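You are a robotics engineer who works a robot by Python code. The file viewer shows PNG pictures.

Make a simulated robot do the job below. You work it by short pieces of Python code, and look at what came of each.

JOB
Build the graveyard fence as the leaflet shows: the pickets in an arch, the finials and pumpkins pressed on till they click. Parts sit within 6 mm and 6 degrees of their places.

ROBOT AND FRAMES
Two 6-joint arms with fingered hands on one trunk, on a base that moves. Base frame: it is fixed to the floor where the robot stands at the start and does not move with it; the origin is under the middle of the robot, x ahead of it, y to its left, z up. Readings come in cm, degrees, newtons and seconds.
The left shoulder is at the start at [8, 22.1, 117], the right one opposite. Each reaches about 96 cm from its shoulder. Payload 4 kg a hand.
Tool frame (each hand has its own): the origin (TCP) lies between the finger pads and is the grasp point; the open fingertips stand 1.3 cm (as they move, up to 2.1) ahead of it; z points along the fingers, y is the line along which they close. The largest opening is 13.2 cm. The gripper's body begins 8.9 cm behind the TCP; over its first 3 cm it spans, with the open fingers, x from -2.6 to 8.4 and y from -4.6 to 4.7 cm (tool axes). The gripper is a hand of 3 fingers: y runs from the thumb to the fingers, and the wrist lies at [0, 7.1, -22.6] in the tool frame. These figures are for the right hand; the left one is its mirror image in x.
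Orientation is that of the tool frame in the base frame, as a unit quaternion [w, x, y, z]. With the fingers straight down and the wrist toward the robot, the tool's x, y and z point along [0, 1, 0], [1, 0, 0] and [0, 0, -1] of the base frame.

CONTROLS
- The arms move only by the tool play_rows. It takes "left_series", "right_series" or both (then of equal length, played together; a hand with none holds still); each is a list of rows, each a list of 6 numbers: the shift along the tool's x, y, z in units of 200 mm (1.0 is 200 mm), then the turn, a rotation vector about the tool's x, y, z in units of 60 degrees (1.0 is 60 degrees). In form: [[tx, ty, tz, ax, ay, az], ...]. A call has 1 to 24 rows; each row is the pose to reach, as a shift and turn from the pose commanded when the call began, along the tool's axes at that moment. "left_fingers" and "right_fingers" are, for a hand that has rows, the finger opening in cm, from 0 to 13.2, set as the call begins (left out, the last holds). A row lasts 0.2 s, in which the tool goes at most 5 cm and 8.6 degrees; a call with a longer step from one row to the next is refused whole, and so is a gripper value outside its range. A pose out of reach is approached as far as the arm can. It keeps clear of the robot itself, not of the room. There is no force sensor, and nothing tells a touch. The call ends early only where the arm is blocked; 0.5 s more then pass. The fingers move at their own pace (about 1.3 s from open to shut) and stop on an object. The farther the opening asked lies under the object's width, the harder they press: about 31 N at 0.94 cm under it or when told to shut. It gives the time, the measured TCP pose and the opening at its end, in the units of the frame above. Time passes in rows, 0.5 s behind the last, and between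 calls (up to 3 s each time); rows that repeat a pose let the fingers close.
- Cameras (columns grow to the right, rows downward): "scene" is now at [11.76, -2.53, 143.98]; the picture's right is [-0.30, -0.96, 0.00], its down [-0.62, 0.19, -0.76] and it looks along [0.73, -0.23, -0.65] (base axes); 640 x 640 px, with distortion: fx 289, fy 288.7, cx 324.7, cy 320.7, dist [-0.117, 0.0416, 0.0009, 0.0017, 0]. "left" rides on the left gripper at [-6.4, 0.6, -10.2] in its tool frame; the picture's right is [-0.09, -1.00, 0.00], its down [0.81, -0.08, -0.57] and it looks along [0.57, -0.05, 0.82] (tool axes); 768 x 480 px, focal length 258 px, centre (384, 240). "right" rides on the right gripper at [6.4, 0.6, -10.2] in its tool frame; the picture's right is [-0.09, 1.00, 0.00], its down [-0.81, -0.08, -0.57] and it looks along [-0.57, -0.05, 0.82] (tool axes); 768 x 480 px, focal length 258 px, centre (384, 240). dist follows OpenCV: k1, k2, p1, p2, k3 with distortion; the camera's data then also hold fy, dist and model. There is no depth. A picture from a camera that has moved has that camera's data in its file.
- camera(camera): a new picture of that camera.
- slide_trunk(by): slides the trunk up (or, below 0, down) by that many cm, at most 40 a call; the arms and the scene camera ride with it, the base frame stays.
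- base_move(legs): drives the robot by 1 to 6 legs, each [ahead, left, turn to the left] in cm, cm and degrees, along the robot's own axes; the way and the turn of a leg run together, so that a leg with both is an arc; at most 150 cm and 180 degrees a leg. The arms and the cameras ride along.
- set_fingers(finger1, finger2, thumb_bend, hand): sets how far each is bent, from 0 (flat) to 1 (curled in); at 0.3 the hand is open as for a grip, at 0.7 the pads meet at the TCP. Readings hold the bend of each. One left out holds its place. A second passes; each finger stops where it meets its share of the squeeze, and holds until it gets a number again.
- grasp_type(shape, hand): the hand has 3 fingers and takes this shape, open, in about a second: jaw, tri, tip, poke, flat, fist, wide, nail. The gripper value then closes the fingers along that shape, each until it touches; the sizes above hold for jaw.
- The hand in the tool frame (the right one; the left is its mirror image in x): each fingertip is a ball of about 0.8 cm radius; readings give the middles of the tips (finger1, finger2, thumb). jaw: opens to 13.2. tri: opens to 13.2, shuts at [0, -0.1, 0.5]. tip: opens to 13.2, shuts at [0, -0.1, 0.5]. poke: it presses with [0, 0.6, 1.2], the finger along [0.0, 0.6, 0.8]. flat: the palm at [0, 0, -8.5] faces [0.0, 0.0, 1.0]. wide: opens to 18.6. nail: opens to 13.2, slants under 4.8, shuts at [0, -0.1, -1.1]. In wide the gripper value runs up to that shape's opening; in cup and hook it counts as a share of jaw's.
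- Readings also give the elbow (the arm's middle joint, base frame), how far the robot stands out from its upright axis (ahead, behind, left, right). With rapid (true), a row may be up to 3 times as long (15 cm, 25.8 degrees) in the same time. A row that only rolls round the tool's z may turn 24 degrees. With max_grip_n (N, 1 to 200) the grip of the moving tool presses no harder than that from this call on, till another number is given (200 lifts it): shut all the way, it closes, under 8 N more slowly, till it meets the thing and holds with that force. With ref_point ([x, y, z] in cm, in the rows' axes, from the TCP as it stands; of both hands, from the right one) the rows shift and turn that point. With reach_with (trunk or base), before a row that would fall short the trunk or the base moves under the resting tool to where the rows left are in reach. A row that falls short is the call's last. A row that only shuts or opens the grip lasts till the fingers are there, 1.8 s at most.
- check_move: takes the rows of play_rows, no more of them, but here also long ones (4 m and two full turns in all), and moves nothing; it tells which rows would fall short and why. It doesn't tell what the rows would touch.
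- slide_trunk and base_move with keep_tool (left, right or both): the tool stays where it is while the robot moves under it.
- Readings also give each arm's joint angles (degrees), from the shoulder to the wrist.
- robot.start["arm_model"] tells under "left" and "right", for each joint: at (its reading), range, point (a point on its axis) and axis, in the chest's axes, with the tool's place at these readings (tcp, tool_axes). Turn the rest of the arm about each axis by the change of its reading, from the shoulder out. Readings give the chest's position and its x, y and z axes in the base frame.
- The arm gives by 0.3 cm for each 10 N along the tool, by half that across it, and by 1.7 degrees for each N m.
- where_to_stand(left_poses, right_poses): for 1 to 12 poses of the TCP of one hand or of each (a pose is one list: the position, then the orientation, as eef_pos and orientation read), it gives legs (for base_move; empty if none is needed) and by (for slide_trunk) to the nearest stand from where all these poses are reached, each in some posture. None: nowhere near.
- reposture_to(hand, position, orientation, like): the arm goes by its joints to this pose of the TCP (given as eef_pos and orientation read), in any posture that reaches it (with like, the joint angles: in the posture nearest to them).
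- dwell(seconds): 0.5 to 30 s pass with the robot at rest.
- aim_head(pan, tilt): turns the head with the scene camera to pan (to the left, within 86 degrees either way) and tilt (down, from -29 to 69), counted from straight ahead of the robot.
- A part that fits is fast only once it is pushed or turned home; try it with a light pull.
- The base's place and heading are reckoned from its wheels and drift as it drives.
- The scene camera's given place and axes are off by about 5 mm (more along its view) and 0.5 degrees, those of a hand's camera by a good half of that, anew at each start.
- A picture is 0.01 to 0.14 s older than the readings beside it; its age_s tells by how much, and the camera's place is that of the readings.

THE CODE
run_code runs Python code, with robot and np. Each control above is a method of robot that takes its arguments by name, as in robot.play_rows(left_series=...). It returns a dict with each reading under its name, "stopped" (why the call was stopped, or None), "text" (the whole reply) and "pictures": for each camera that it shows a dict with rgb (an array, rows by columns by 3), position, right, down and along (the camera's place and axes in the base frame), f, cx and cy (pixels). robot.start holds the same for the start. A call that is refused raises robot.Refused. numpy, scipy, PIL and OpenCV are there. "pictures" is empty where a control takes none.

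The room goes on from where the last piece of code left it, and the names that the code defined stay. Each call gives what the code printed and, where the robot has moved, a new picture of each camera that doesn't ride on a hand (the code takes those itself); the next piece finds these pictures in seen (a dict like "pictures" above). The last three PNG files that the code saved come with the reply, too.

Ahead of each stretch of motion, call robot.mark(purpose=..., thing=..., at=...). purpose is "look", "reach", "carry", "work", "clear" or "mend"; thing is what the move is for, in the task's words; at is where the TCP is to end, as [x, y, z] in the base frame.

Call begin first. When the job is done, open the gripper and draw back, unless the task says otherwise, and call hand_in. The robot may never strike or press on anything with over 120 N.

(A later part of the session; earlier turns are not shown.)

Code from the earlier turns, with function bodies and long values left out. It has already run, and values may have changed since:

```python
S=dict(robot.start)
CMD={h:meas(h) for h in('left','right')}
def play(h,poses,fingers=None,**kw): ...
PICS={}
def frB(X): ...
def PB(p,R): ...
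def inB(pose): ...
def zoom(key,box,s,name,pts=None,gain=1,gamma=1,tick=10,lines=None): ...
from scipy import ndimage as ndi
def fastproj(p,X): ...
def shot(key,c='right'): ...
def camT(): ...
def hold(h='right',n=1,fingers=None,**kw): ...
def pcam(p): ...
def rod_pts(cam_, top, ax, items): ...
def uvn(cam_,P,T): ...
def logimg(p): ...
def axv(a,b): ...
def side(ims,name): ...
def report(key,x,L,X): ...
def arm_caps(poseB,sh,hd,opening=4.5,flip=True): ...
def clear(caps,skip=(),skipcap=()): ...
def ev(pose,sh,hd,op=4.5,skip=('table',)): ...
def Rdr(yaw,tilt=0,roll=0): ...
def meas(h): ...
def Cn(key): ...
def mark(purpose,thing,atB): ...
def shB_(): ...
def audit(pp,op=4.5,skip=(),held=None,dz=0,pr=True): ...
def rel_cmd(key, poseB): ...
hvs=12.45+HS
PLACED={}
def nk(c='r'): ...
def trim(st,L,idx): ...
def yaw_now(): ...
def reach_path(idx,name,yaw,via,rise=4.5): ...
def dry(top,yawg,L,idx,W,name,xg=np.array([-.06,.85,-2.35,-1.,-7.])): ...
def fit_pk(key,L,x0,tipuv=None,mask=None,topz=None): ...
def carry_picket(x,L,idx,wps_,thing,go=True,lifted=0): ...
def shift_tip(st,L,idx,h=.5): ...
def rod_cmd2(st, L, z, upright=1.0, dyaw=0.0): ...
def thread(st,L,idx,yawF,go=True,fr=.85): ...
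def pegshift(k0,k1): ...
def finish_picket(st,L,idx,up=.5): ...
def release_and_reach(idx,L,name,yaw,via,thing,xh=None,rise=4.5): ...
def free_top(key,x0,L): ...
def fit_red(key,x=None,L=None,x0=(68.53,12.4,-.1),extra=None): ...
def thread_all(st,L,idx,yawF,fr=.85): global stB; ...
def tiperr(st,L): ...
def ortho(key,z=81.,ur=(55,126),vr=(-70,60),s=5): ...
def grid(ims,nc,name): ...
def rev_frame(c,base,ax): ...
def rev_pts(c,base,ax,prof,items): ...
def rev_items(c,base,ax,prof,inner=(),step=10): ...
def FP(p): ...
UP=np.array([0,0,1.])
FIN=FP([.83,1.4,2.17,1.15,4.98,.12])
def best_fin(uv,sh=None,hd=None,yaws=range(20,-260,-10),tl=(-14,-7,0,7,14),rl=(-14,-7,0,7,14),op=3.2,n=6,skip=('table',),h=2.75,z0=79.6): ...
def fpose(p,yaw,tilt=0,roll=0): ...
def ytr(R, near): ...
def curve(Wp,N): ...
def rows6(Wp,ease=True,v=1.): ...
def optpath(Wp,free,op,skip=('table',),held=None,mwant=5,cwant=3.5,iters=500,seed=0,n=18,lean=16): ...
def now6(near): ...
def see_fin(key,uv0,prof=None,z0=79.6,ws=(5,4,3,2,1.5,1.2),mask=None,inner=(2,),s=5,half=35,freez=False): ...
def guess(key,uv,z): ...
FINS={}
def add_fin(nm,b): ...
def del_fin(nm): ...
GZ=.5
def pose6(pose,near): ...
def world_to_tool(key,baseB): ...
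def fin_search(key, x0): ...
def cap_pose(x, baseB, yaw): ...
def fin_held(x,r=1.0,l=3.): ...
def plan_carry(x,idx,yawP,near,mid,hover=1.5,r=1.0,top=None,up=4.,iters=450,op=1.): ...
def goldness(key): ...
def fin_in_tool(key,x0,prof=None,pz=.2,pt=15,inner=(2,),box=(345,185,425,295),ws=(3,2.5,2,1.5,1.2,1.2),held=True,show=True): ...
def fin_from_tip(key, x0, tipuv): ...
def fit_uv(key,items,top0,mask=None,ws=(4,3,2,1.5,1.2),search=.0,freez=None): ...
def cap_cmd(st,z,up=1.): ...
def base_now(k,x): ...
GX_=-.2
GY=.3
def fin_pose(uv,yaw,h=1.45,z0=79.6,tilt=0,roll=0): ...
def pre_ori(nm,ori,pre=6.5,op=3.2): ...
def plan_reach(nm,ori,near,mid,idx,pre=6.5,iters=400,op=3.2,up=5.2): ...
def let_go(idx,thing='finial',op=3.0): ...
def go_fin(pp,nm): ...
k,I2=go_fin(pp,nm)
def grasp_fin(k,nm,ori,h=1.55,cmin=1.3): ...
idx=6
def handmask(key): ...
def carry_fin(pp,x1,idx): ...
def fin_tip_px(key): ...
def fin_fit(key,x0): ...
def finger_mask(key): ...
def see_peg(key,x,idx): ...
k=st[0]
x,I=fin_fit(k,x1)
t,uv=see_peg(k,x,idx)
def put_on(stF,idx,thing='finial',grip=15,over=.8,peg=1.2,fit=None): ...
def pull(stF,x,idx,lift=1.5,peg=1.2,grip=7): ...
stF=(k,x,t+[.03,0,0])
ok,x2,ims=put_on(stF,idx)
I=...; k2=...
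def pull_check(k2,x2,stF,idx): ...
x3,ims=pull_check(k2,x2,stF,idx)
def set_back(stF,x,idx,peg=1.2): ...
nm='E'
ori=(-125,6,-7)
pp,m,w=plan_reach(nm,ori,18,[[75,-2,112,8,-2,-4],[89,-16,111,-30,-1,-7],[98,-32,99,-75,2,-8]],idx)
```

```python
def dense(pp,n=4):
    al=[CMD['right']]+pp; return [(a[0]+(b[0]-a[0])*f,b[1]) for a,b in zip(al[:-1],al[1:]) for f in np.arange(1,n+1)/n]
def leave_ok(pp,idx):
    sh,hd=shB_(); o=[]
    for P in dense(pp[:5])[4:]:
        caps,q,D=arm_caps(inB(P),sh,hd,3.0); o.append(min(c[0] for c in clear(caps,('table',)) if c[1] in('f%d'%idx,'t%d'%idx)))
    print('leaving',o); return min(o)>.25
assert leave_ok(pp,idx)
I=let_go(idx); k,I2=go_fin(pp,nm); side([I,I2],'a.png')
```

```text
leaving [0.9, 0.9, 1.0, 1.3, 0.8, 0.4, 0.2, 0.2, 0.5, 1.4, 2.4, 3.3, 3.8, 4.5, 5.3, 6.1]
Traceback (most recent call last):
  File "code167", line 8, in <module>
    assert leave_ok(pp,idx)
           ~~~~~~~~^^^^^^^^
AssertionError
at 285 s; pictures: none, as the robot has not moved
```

```python
def plan_reach(nm,ori,near,mid,idx,pre=6.5,iters=400,op=3.2,up=5.0,e6=None):
    c6=now6(near)
    if e6 is None: e6=np.r_[fin_pose(FINS[nm][:2],ori[0],tilt=ori[1],roll=ori[2])[0]+[0,0,pre],pre_ori(nm,ori,pre)]
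    d=np.array(mid[0][:2])-c6[:2]; d/=np.linalg.norm(d)
    W0=[c6,c6+[0,0,up-1.2,0,0,0]]; Wp=[c6+np.r_[d*2.2,up+.9,-2,0,0]]+mid+[e6]
    Wp=optpath(Wp,list(range(1,len(Wp)-1)),op,skip=('table','plate'),iters=iters,cwant=3.)
    pp=rows6(W0+list(Wp)); m,w=audit(pp,op,skip=('table','plate','F%d'%idx,'f%d'%idx,'t%d'%idx),pr=False); return pp,m,w
pp,m,w=plan_reach(nm,ori,18,[[79,-6,112,-4,-1,-3],[89,-16.9,111,-33,0,-4],[96,-34,99.8,-87,3,-5.5]],idx,iters=300)
assert leave_ok(pp,idx) and m>3 and w[0]>2
I=let_go(idx); k,I2=go_fin(pp,nm); side([I,I2],'a.png')
```

```text
pre (np.float64(0.0), array([-125,    6,   -7]))
cost 9.84 iters 299
[[  70.7    0.1  112.9   16.     0.3   -1.4]
 [  78.8   -7.3  111.    -4.     0.5   -1.1]
 [  89.2  -18.2  111.   -33.7    0.8   -0.9]
 [  96.   -33.8   99.3  -88.8    3.9   -5.9]
 [  96.6  -48.    88.1 -125.     6.    -7. ]]
rows 22 min margin 5.4 worst (2.4, 'tE', 'f2c')
leaving [0.5, 0.2, 0.3, 1.0, 0.9, 1.2, 1.7, 2.5, 3.1, 4.0, 4.7, 5.5, 6.1, 7.0, 7.9, 8.9]
Traceback (most recent call last):
  File "code168", line 9, in <module>
    assert leave_ok(pp,idx) and m>3 and w[0]>2
           ^^^^^^^^^^^^^^^^^^^^^^^^^^^^^^^^^^^
AssertionError
at 285 s; pictures: none, as the robot has not moved
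```

```python
def plan_reach(nm,ori,near,mid,idx,pre=6.5,iters=400,op=3.2,up=5.0,e6=None):
    c6=now6(near)
    if e6 is None: e6=np.r_[fin_pose(FINS[nm][:2],ori[0],tilt=ori[1],roll=ori[2])[0]+[0,0,pre],pre_ori(nm,ori,pre)]
    d=np.array(mid[0][:2])-c6[:2]; d/=np.linalg.norm(d)
    Wp=[c6+np.r_[d*3,up+1.,-3,0,0]]+mid+[e6]
    Wp=optpath(Wp,list(range(1,len(Wp)-1)),op,skip=('table','plate'),iters=iters,cwant=3.)
    pp=[PB(c6[:3]+[0,0,1.7],Rdr(*c6[3:]))]+[PB(c6[:3]+[0,0,up],Rdr(*c6[3:]))]+rows6([c6+[0,0,up,0,0,0]]+list(Wp))
    m,w=audit(pp,op,skip=('table','plate','F%d'%idx,'f%d'%idx,'t%d'%idx),pr=False); return pp,m,w
pp,m,w=plan_reach(nm,ori,18,[[79,-7,111.3,-4,.5,-1],[89.2,-18,111,-33.7,.8,-1],[96,-34,99.3,-88.8,3.9,-5.9]],idx,iters=150)
assert leave_ok(pp,idx) and m>3 and w[0]>2
I=let_go(idx); k,I2=go_fin(pp,nm); side([I,I2],'a.png')
```

```text
pre (np.float64(0.0), array([-125,    6,   -7]))
cost 9.75 iters 149
[[  71.2   -0.6  113.    15.     0.3   -1.4]
 [  78.2   -7.8  110.9   -6.2   -0.1   -1. ]
 [  88.8  -18.4  110.9  -33.    -0.1   -2.1]
 [  96.   -34.7   99.3  -90.2    2.9   -5.8]
 [  96.6  -48.    88.1 -125.     6.    -7. ]]
rows 22 min margin 5.9 worst (2.4, 'tE', 'f2c')
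leaving [0.4, 0.9, 0.9, 1.2, 1.0, 0.9, 1.0, 1.1, 1.2, 1.6, 2.3, 3.0, 3.6, 4.3, 4.9, 5.5]
right t 286.2 at [ 67.91 -10.84 107.18] dev [-0.1   0.14  0.19] rot dev [-0.04 -0.05 -0.26] open 2.99 chest z 157.97
r126 at [ 68.41   1.34 105.56] sd [0.01 0.02 0.04] med 0.15
right t 292.1 at [ 86.24 -64.54  88.14] dev [-0.18 -0.04  0.04] rot dev [ 0.17  0.02 -0.32] open 3.17 chest z 157.9
r127 at [ 96.78 -47.86  79.6 ] sd [0.01 0.01] med 0.27
at 292 s; pictures: scene, a.png
```

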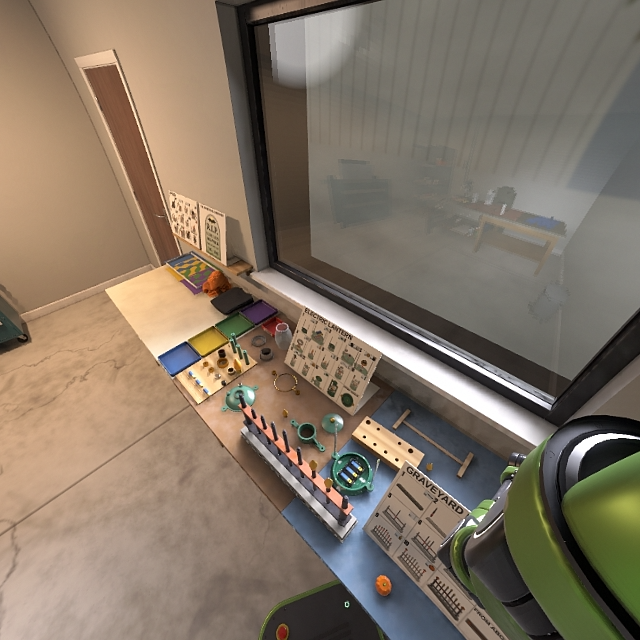

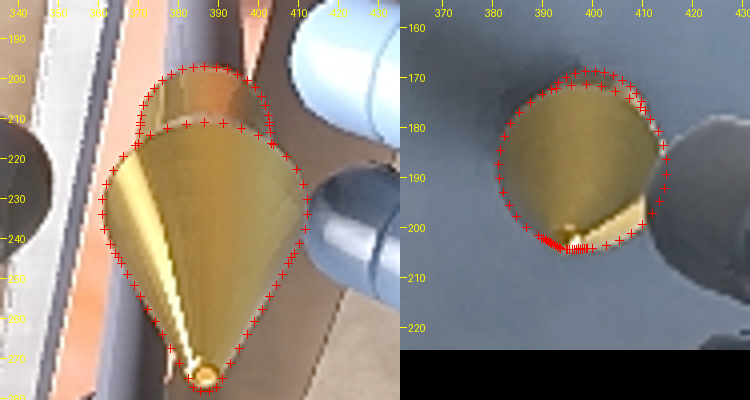

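```python
def grasp_fin(k,nm,ori,h=1.55,cmin=1.3):
    gp=fin_pose(FINS[nm][:2],ori[0],tilt=ori[1],roll=ori[2],h=h); g6=pose6(inB(rel_cmd(k,gp)),ori[0]); c6=now6(ori[0])
    m6=g6*.5+c6*.5; m6[:2]=g6[:2]; pp=rows6([c6,m6,g6],v=.75)
    m,w=audit(pp,3.2,skip=('table','plate','f'+nm,'t'+nm),pr=False); assert m>2.5 and w[0]>cmin
    play('right',pp); k=nk(); shot(k); x0=world_to_tool(k,FINS[nm]); x,I=fin_in_tool(k,x0,pt=.3,ws=(6,5,3,2,1.5,1.2))
    a=axv(*x[3:]); c=x[:3]+a*(GZ-x[2])/a[2]; print('axis at the fingertips',c[:2])
    if abs(c[0]-GX_)>.35 or abs(c[1]-GY)>.45: return None,[I]
    hold(fingers=0,max_grip_n=7); print(S['right_fingertips']); k=nk(); shot(k); del_fin(nm)
    x1,I2=fin_fit(k,[-.31,.3,1.85,-1.5,-.5]); return x1,[I,I2]
def plan_carry(x,idx,yawP,near,mid,hover=1.5,r=1.0,top=None,up=3.,iters=350,op=1.,l=3.):
    top=PLACED[idx]+[-.12,.12,0] if top is None else top
    c6=now6(near); e6=pose6(cap_pose(x,top+[0,0,hover],yawP),yawP)
    Wp=[c6,c6+[0,0,up,0,0,0]]+mid+[e6+[2.5,0,.8,-3,0,0],e6]
    sk=('table','plate','F%d'%idx)
    Wp=optpath(Wp,list(range(2,len(Wp)-2)),op,skip=sk,held=fin_held(x,r,l),iters=iters,cwant=3.)
    pp=rows6(Wp,v=.95); m,w=audit(pp,op,skip=sk,held=fin_held(x,r,l),pr=False); return pp,m,w
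def carry_fin(pp,x1,idx):
    mark('carry','finial',PLACED[idx]+[0,0,.7]); play('right',pp); print(S['right_fingertips']); k=nk(); shot(k)
    x,I=fin_fit(k,x1); t,uv=see_peg(k,x,idx); report(k,x,0,frB(t))
    return (k,x,t),[I,zoom(k,(360,125,410,215),8.5,None,gamma=.8,pts=uv,tick=5)]
x1,ims=grasp_fin(k,nm,ori); side(ims,'a.png'); idx=5
if x1 is not None: pp,m,w=plan_carry(x1,idx,20,ori[0],[[97,-42,92,-108,4,-6],[96.5,-28,101,-72,1.2,-5],[88,-13,111.5,-24,0.3,-3]])
```

```text
rows 3 min margin 11.7 worst (2.4, 'leaf', 'fore1')
right t 293.2 at [ 86.62 -64.45  81.91] dev [ 0.08 -0.04  0.18] rot dev [0.16 0.07 0.09] open 3.19 chest z 157.9
r128 base in tool [-0.3   0.41  1.98] tilt [-7.13  5.9 ] sd [0.02 0.01 0.04 0.23 0.23] med 0.15 80
axis at the fingertips [-0.12  0.26]
right t 294.9 at [ 86.36 -64.38  81.72] dev [-0.17  0.03 -0.01] rot dev [ 0.04  0.12 -0.15] open 0.86 chest z 157.89
[[1.24, 1.07, 0.53], [-1.19, 1.26, 0.56], [-0.02, -1.07, 0.27]]
tip px [391.07 272.05]
r129 base in tool [-0.28  0.26  1.7 ] tilt [-2.29 -2.19] sd [0.03 0.01 0.04 0.46 0.26] med 0.10 68
cost 10.91 iters 349
[[  96.7  -47.9   81.7 -124.7    6.    -7. ]
 [  96.7  -47.9   84.7 -124.7    6.    -7. ]
 [  97.2  -41.4   89.1 -109.7    4.6   -7.6]
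 [  96.6  -26.1   97.1  -70.     0.5   -7.8]
 [  88.5   -7.8  105.3  -25.6   -0.7   -5.2]
 [  71.3    7.   113.1   17.    -2.2   -2.3]
 [  68.8    7.   112.3   20.    -2.2   -2.3]]
rows 24 min margin 10.9 worst (2.7, 'lanR', 'f1b')
at 295 s; pictures: scene, a.png
```

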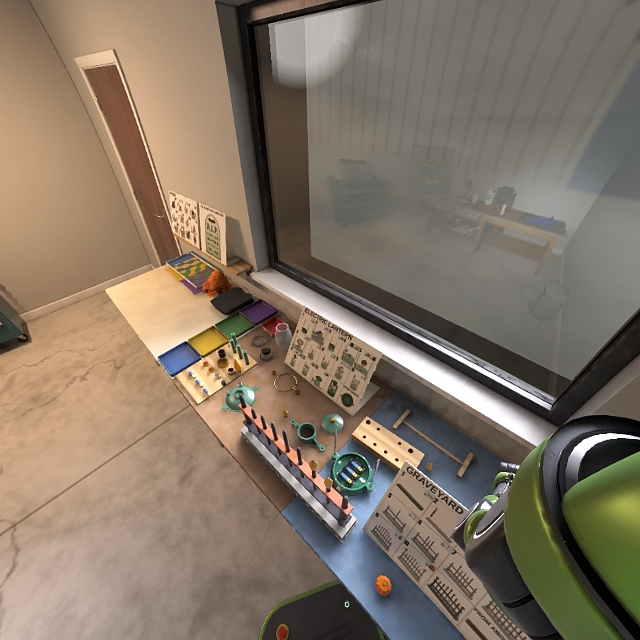

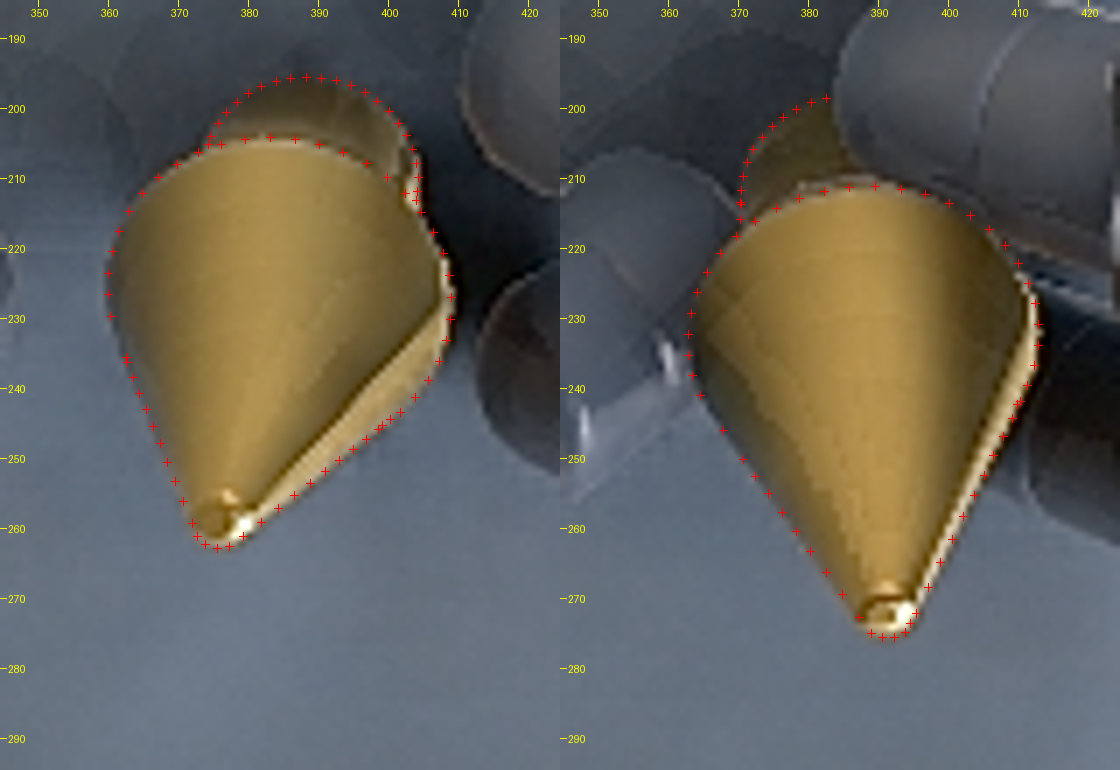

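```python
stF,ims=carry_fin(pp,x1,idx); side(ims,'a.png')
```

```text
right t 301.0 at [ 68.91  -5.45 112.47] dev [-0.02 -0.02  0.17] rot dev [ 0.14 -0.09 -0.16] open 0.81 chest z 157.81
[[1.18, 0.86, 0.38], [-1.19, 1.26, 0.56], [-0.05, -1.1, 0.36]]
tip px [390.21 276.12]
r130 base in tool [-0.33  0.24  1.75] tilt [-0.81 -1.69] sd [0.03 0.01 0.05 0.52 0.26] med 0.20 70
r130 [68.62  6.79] sd [0.02 0.02] med 0.09
r130 [68.51  6.97] sd [0.02 0.02] med 0.26
fx 380 top-hole [-0.12  0.18  9.57]
tip [ 68.54   7.15 110.56] hole [ 68.51   6.97 109.1 ] tip-hole [0.03 0.18 1.46] lean of foot u,v deg [ 0.24 -1.45]
at 301 s; pictures: scene, a.png
```

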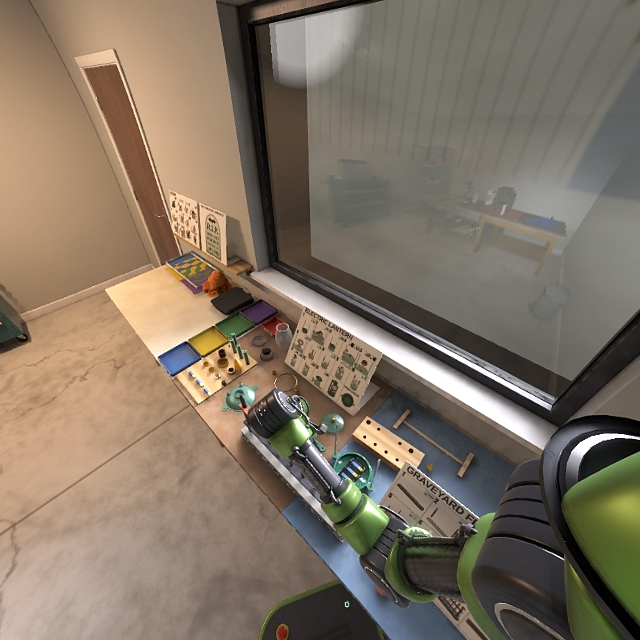

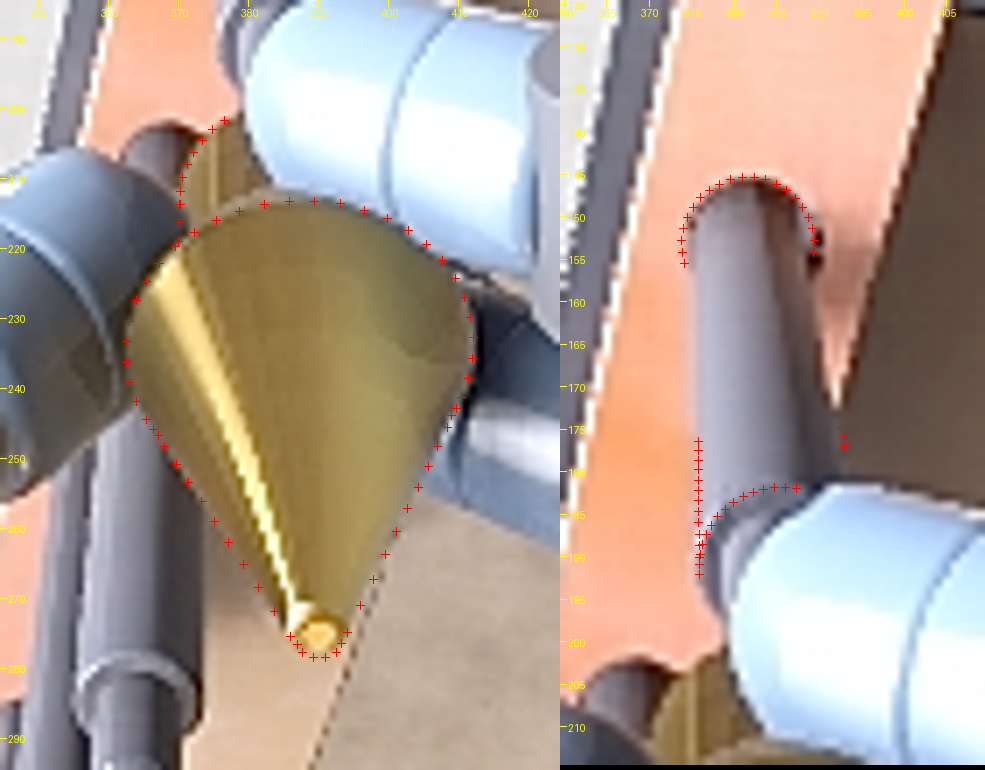

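```python
ok,x2,ims=put_on(stF,idx)
if ok:
    k2,I=pull(stF,x2,idx,lift=1.6); x3,im2=pull_check(k2,x2,stF,idx); side(im2+[I],'b.png')
side(ims,'a.png')
```

```text
right t 302.5 at [ 69.08  -5.65 110.34] dev [0.22 0.   0.06] rot dev [-0.29  0.09 -0.34] open 0.81 chest z 157.8
tip px [392.68 275.09]
r131 base in tool [-0.38  0.21  1.7 ] tilt [-2.43 -3.62] sd [0.03 0.02 0.05 0.46 0.28] med 0.21 68
base [ 68.57   7.07 108.7 ] dz 0.06
right t 303.8 at [ 68.89  -5.64 109.56] dev [0.03 0.01 0.68] rot dev [ 0.05 -0.05 -0.19] open 0.89 chest z 157.82
[[1.1, 0.61, 0.27], [-1.19, 1.3, 0.38], [0.06, -0.98, 0.31]]
tip px [393.15 282.07]
r132 base in tool [-0.42  0.33  1.43] tilt [-1.97 -1.93] sd [0.04 0.02 0.05 0.74 0.28] med 0.21 57
pressed: base [ 68.34   7.03 108.02]
right t 305.2 at [ 68.89  -5.62 111.03] dev [0.03 0.03 0.06] rot dev [-0.04  0.02 -0.35] open 0.78 chest z 157.91
[[1.24, 0.8, 0.4], [-1.14, 1.41, 0.53], [0.06, -0.98, 0.31]]
tip px [394.49 278.6 ]
r133 base in tool [-0.42  0.34  1.58] tilt [-2.16 -2.5 ] sd [0.04 0.02 0.05 0.75 0.3 ] med 0.25 60
lifted base [ 68.29   7.01 109.56] over the seat by 1.66
at 305 s; pictures: scene, b.png, a.png
```

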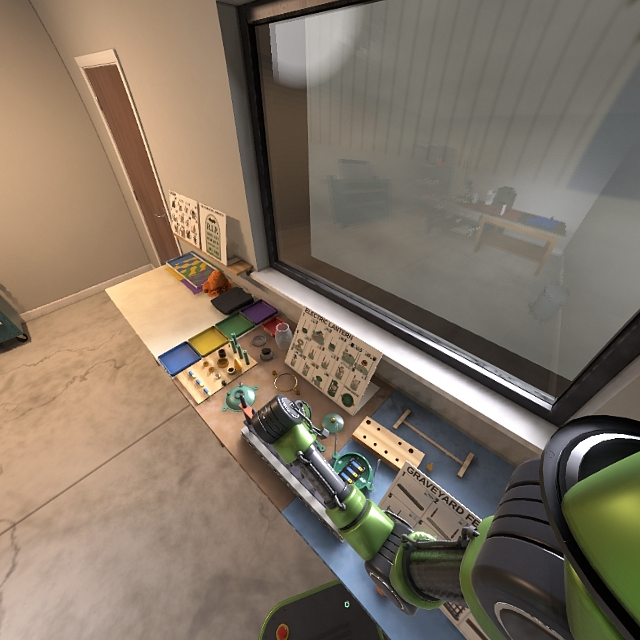

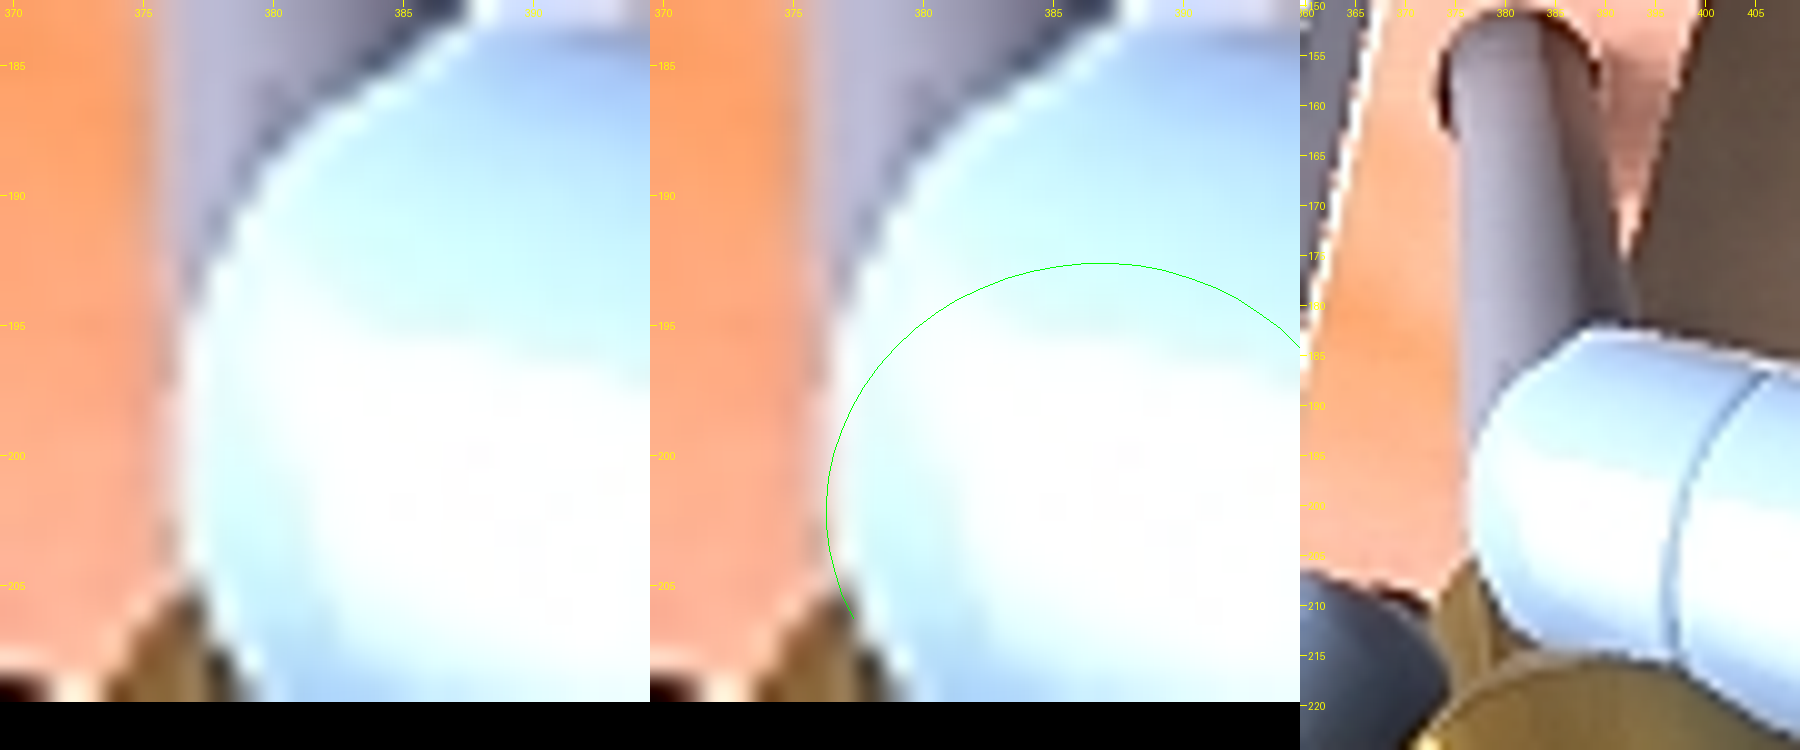

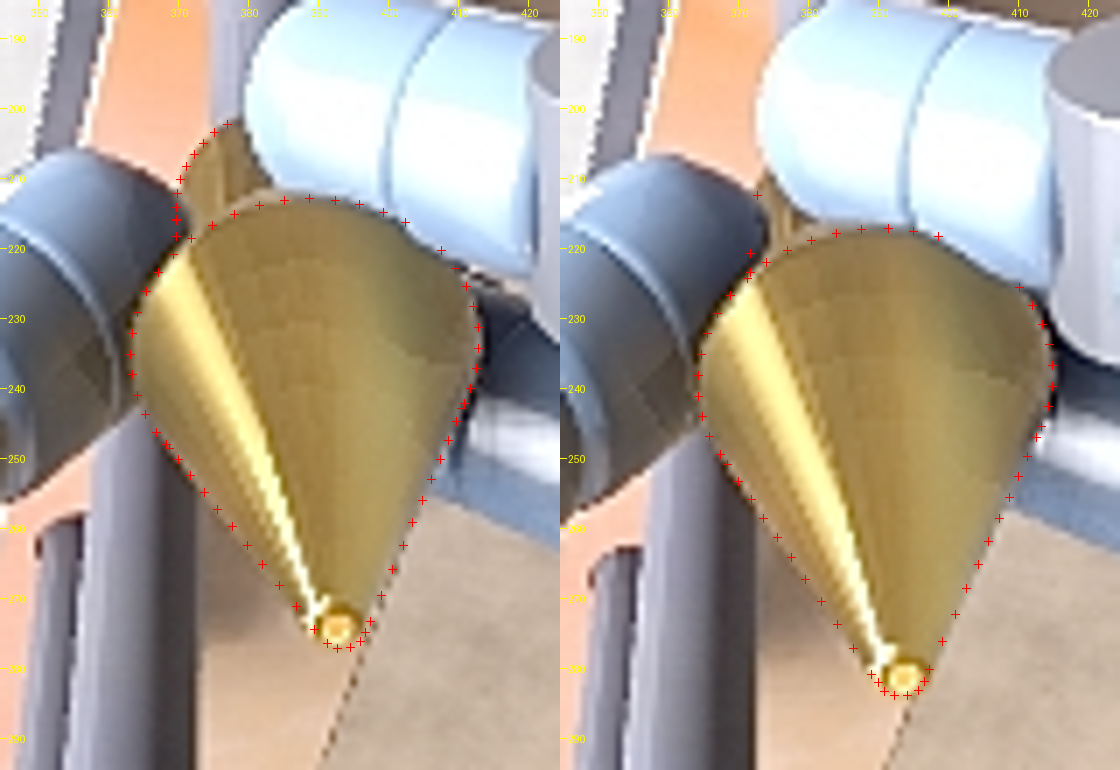

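```python
def nudge(k0,d=-.32):
    p_,R_=CMD['right']; play('right',[(p_+R_[:,1]*d*.5,R_),(p_+R_[:,1]*d,R_)]); k=nk(); shot(k)
    return k,[zoom(q,(362,135,402,210),11,None,gamma=.8,tick=5) for q in(k0,k)]
k3,ims=nudge(k2); x4,I=fin_fit(k3,x3); print(base_now(k3,x4)); side(ims,'a.png')
```

```text
right t 306.0 at [ 69.19  -5.43 111.1 ] dev [0.01 0.16 0.14] rot dev [-0.2   0.01 -0.34] open 0.7 chest z 157.92
tip px [392.92 278.19]
r134 base in tool [-0.37  0.35  1.64] tilt [-0.84 -1.72] sd [0.03 0.01 0.05 0.6  0.25] med 0.15 63
[ 68.48   7.11 109.19]
at 306 s; pictures: scene, a.png
```

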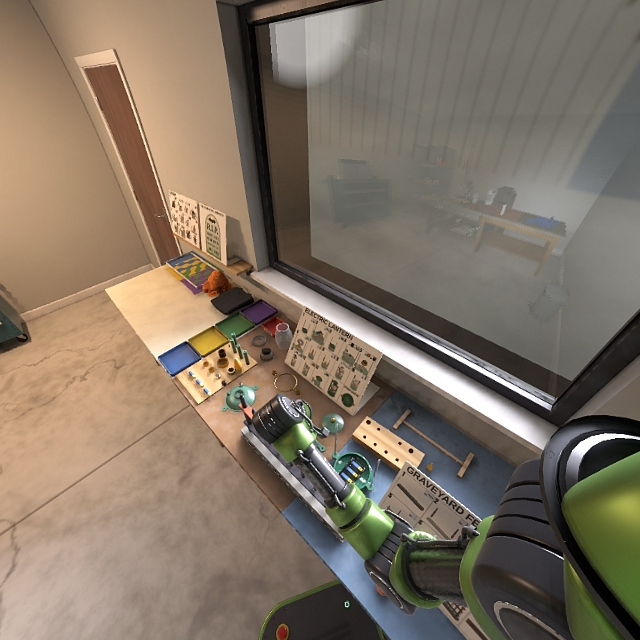

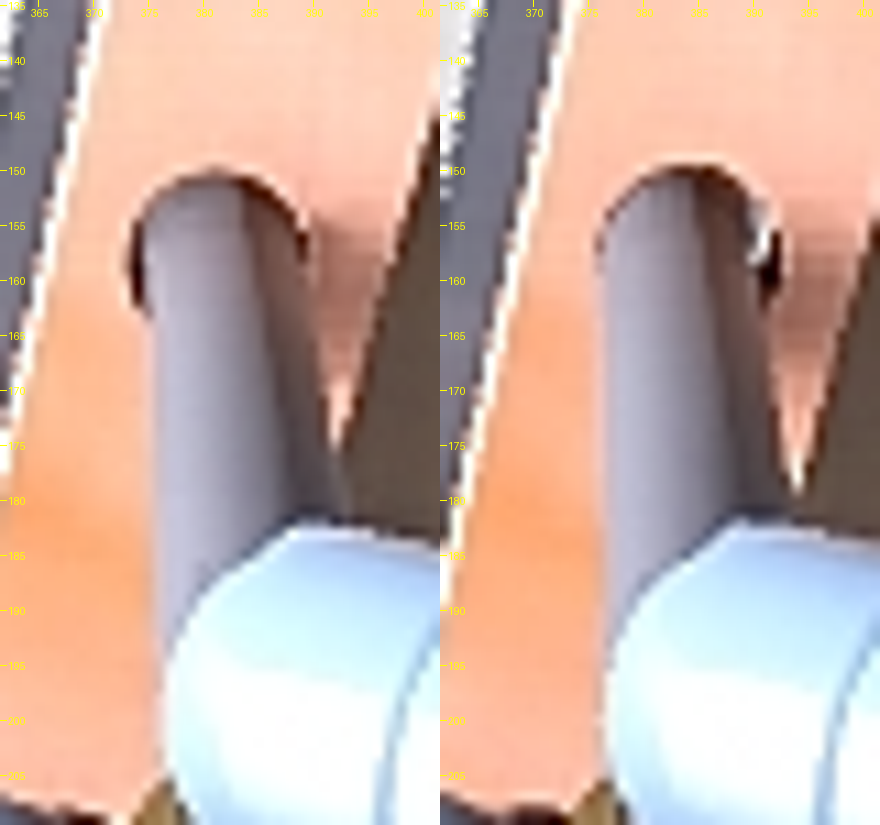

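```python
stF2=(stF[0],stF[1],stF[2]+[.14,0,0]); set_back(stF2,x4,idx)
nm='F'; ori=(-135,8,-4)
pp,m,w=plan_reach(nm,ori,20,[[79,-3,112.5,0,.5,-1],[89.2,-16,110.5,-33.7,.8,-1],[96,-37,98.5,-90,3.9,-5.9]],idx,iters=250)
assert leave_ok(pp,idx) and m>3 and w[0]>2
I=let_go(idx); k,I2=go_fin(pp,nm); side([I,I2],'a.png')
```

```text
right t 306.9 at [ 69.    -5.64 109.72] dev [0.   0.04 0.35] rot dev [-0.13  0.1  -0.35] open 0.7 chest z 157.93
pre (np.float64(0.0), array([-135,    8,   -4]))
cost 10.98 iters 249
[[  71.1    4.7  115.4   17.    -1.9   -0.8]
 [  78.4   -4.9  114.    -5.1   -2.2   -0.2]
 [  89.8  -18.8  111.2  -38.    -0.5   -0.5]
 [  97.   -37.3   99.2  -81.4    4.    -3.9]
 [  93.7  -56.5   88.1 -135.     8.    -4. ]]
rows 24 min margin 5.1 worst (2.4, 't6', 'f1c')
leaving [0.4, 0.9, 0.9, 1.2, 1.0, 0.9, 1.0, 1.2, 1.4, 2.0, 2.7, 3.6, 4.2, 5.2, 6.1, 7.1]
right t 308.1 at [ 68.97  -5.61 109.56] dev [-0.02  0.07  0.19] rot dev [-0.2   0.01 -0.34] open 3.05 chest z 157.92
r135 at [ 68.45   6.84 108.08] sd [0.01 0.02 0.04] med 0.21
right t 314.1 at [ 81.89 -72.48  88.03] dev [-0.25 -0.14 -0.07] rot dev [ 0.07  0.12 -0.33] open 3.18 chest z 157.89
r136 at [ 94.07 -56.37  79.6 ] sd [0.01 0.01] med 0.21
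at 314 s; pictures: scene, a.png
```

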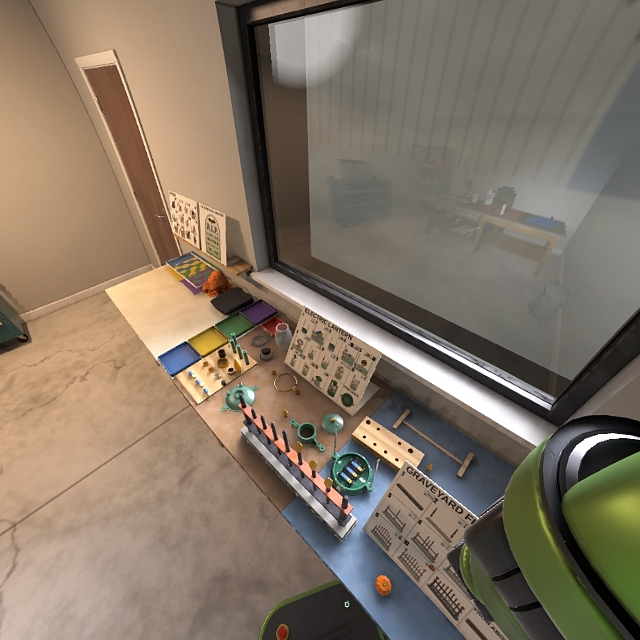

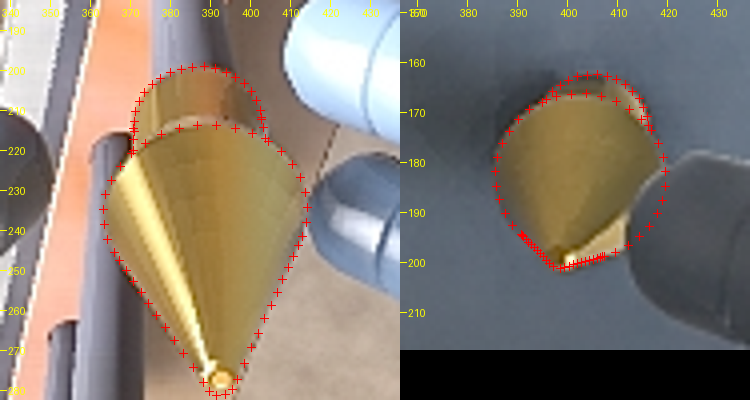

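```python
GX_=-.03
x1,ims=grasp_fin(k,nm,ori); side(ims,'a.png'); idx=2
if x1 is not None: pp,m,w=plan_carry(x1,idx,15,ori[0],[[96,-47,90,-115,4,-6],[97,-27,98,-72,1,-6],[91,-4,107,-28,0,-4],[81,16,110.5,2,0,-2]],iters=450)
```

```text
rows 3 min margin 10.3 worst (2.3, 'leaf', 'fore2')
right t 315.2 at [ 82.27 -72.36  81.8 ] dev [-0.16 -0.06  0.07] rot dev [-0.25  0.14 -0.06] open 3.21 chest z 157.89
r137 base in tool [-0.14  0.39  1.95] tilt [-3.84  7.93] sd [0.02 0.01 0.05 0.32 0.25] med 0.20 85
axis at the fingertips [-0.04  0.19]
right t 316.9 at [ 82.28 -72.41  81.83] dev [-0.15 -0.11  0.1 ] rot dev [-0.25  0.14 -0.06] open 0.86 chest z 157.89
[[1.15, 1.18, 0.51], [-1.22, 1.3, 0.51], [-0.02, -1.15, 0.32]]
tip px [392.54 270.8 ]
r138 base in tool [-0.21  0.31  1.7 ] tilt [-2.26 -2.21] sd [0.03 0.01 0.05 0.44 0.3 ] med 0.22 73
cost 12.88 iters 449
[[  94.   -56.4   81.7 -134.7    7.9   -3.8]
 [  94.   -56.4   84.7 -134.7    7.9   -3.8]
 [  95.6  -47.    88.5 -117.2    4.7   -7.6]
 [  96.8  -27.5   97.4  -81.     2.    -7.4]
 [  89.8   -3.7  107.   -34.4   -0.4   -1.6]
 [  77.5   14.7  111.2   -2.4   -2.2   -1.7]
 [  71.3   23.5  110.6   12.    -2.2   -2.3]
 [  68.8   23.5  109.8   15.    -2.2   -2.3]]
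rows 26 min margin 5.3 worst (2.6, 'leaf', 'fore2')
at 317 s; pictures: scene, a.png
```

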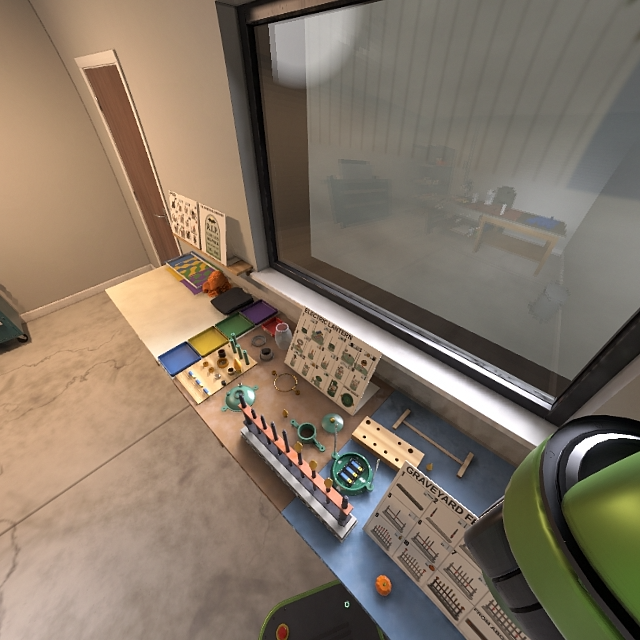

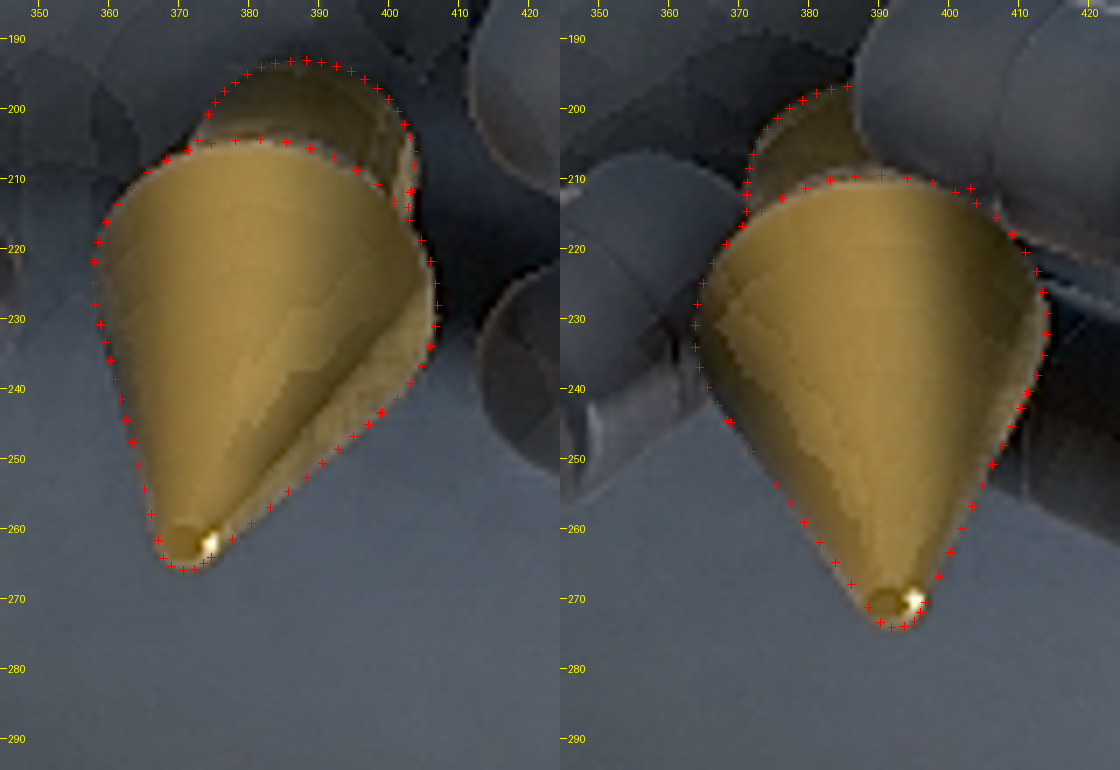

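```python
stF,ims=carry_fin(pp,x1,idx); side(ims,'a.png')
```

```text
right t 324.1 at [ 71.86  10.83 109.93] dev [-0.05 -0.01  0.13] rot dev [-0.16  0.25 -0.36] open 0.89 chest z 157.89
[[1.19, 1.1, 0.47], [-1.21, 1.28, 0.34], [0.06, -1.17, 0.45]]
tip px [397.76 292.17]
r139 base in tool [ 0.84 -0.07  1.43] tilt [ 28.12 -10.59] sd [0.15 0.03 0.1  3.53 0.96] med 0.11 55
r139 [68.53 23.45] sd [0.03 0.03] med 0.42
r139 [68.56 23.64] sd [0.01 0.02] med 0.36
fx 383 top-hole [0.03 0.19 7.07]
tip [ 69.18  22.78 108.35] hole [ 68.56  23.64 106.6 ] tip-hole [ 0.63 -0.86  1.75] lean of foot u,v deg [ 14.29 -25.91]
at 324 s; pictures: scene, a.png
```

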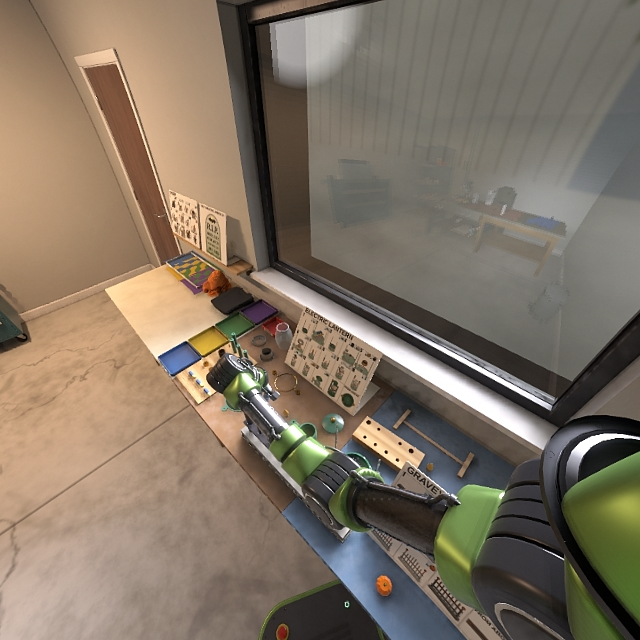

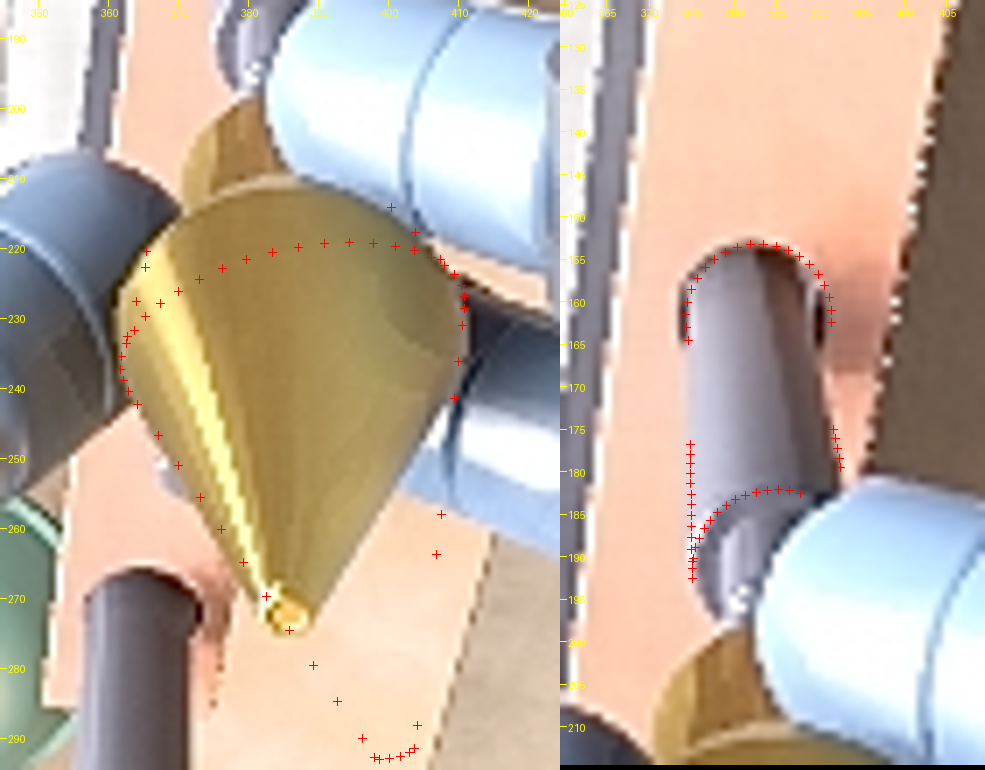

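```python
def fin_fit(key,x0):
    ct=pcam(camT()); img=ndi.gaussian_filter(logimg(PICS[key]),(.6,.6,0)); x0=np.array(x0,float); best=(-1,)
    its=[it for it in rev_items(ct,x0[:3],-axv(*x0[3:]),FIN,step=8) if (it[0]=='gen' and it[1]==2) or (it[0]=='ring' and it[1]>=2)]
    smp=lambda q:np.stack([ndi.map_coordinates(img[...,c],[q[:,1],q[:,0]],order=1) for c in range(3)],1)
    cen=x0[:3]-axv(*x0[3:])*2.17
    for dz in (0,-.2):
      for dy in (-.08,0,.08):
        for a in np.arange(-7,6.1,2):
            for b in np.arange(-7,4.1,1.25):
                x=np.r_[cen+[0,dy,dz]+axv(a,b)*2.17,a,b]; uv,nn=uvn(ct,*rev_pts(ct,x[:3],-axv(a,b),FIN,its))
                s=np.minimum(np.linalg.norm(smp(uv+nn*1.2)-smp(uv-nn*1.2),axis=1),.5).mean()
                if s>best[0]: best=(s,x)
    return fin_in_tool(key,best[1],ws=(2.5,2,2,1.5,1.2,1.2))
k=stF[0]; x,I=fin_fit(k,x1); stF=(k,x,stF[2]); report(k,x,0,frB(stF[2])); side([I],'a.png')
```

```text
r139 base in tool [-0.27  0.27  1.72] tilt [-2.01  0.38] sd [0.03 0.01 0.05 0.47 0.25] med 0.22 69
tip [ 68.57  23.75 108.02] hole [ 68.56  23.64 106.6 ] tip-hole [0.01 0.11 1.42] lean of foot u,v deg [-2.52 -0.99]
at 324 s; pictures: a.png
```

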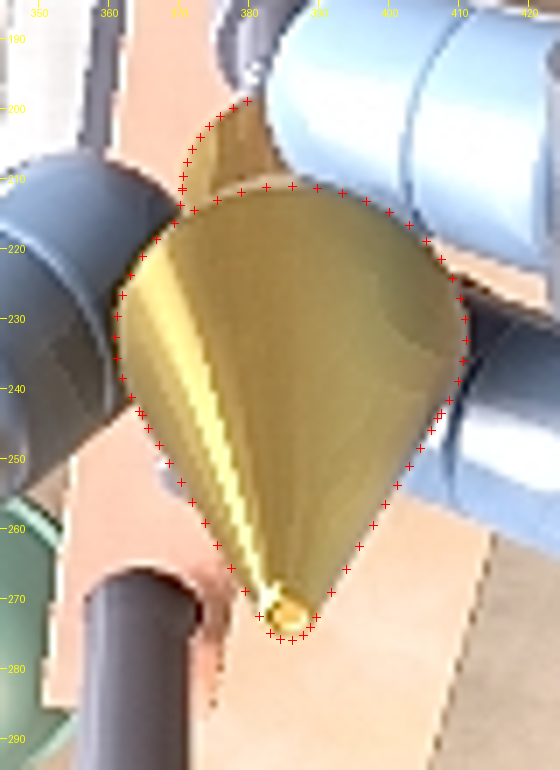

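```python
ok,x2,ims=put_on(stF,idx)
if ok:
    k2,I=pull(stF,x2,idx,lift=1.6); x3,im2=pull_check(k2,x2,stF,idx); side(im2+[I],'b.png')
side(ims,'a.png')
```

```text
right t 325.7 at [ 71.79  10.76 107.83] dev [-0.01  0.04 -0.01] rot dev [-0.35  0.25  0.  ] open 0.89 chest z 157.89
r140 base in tool [-0.46  0.2   1.79] tilt [-5.42 -1.57] sd [0.03 0.02 0.06 0.61 0.27] med 0.23 70
base [ 68.55  23.77 106.05] dz -0.01
right t 326.8 at [ 71.69  10.79 107.09] dev [-0.11  0.07  0.65] rot dev [-0.02  0.1   0.01] open 0.9 chest z 157.84
[[1.19, 0.95, 0.41], [-1.21, 1.28, 0.34], [0.06, -1.07, 0.33]]
r141 base in tool [-0.24  0.34  1.52] tilt [-2.2 -0.3] sd [0.03 0.02 0.04 0.54 0.31] med 0.20 67
pressed: base [ 68.32  23.59 105.52]
right t 328.2 at [ 71.78  10.72 108.72] dev [-0.02 -0.    0.08] rot dev [-0.19  0.26  0.17] open 0.79 chest z 157.97
[[1.23, 0.97, 0.44], [-1.17, 1.26, 0.51], [-0.01, -1.12, 0.41]]
r142 base in tool [-0.24  0.32  1.69] tilt [-2.11 -0.07] sd [0.03 0.01 0.04 0.51 0.25] med 0.16 65
lifted base [ 68.38  23.6  106.86] over the seat by 1.46
at 328 s; pictures: scene, b.png, a.png
```

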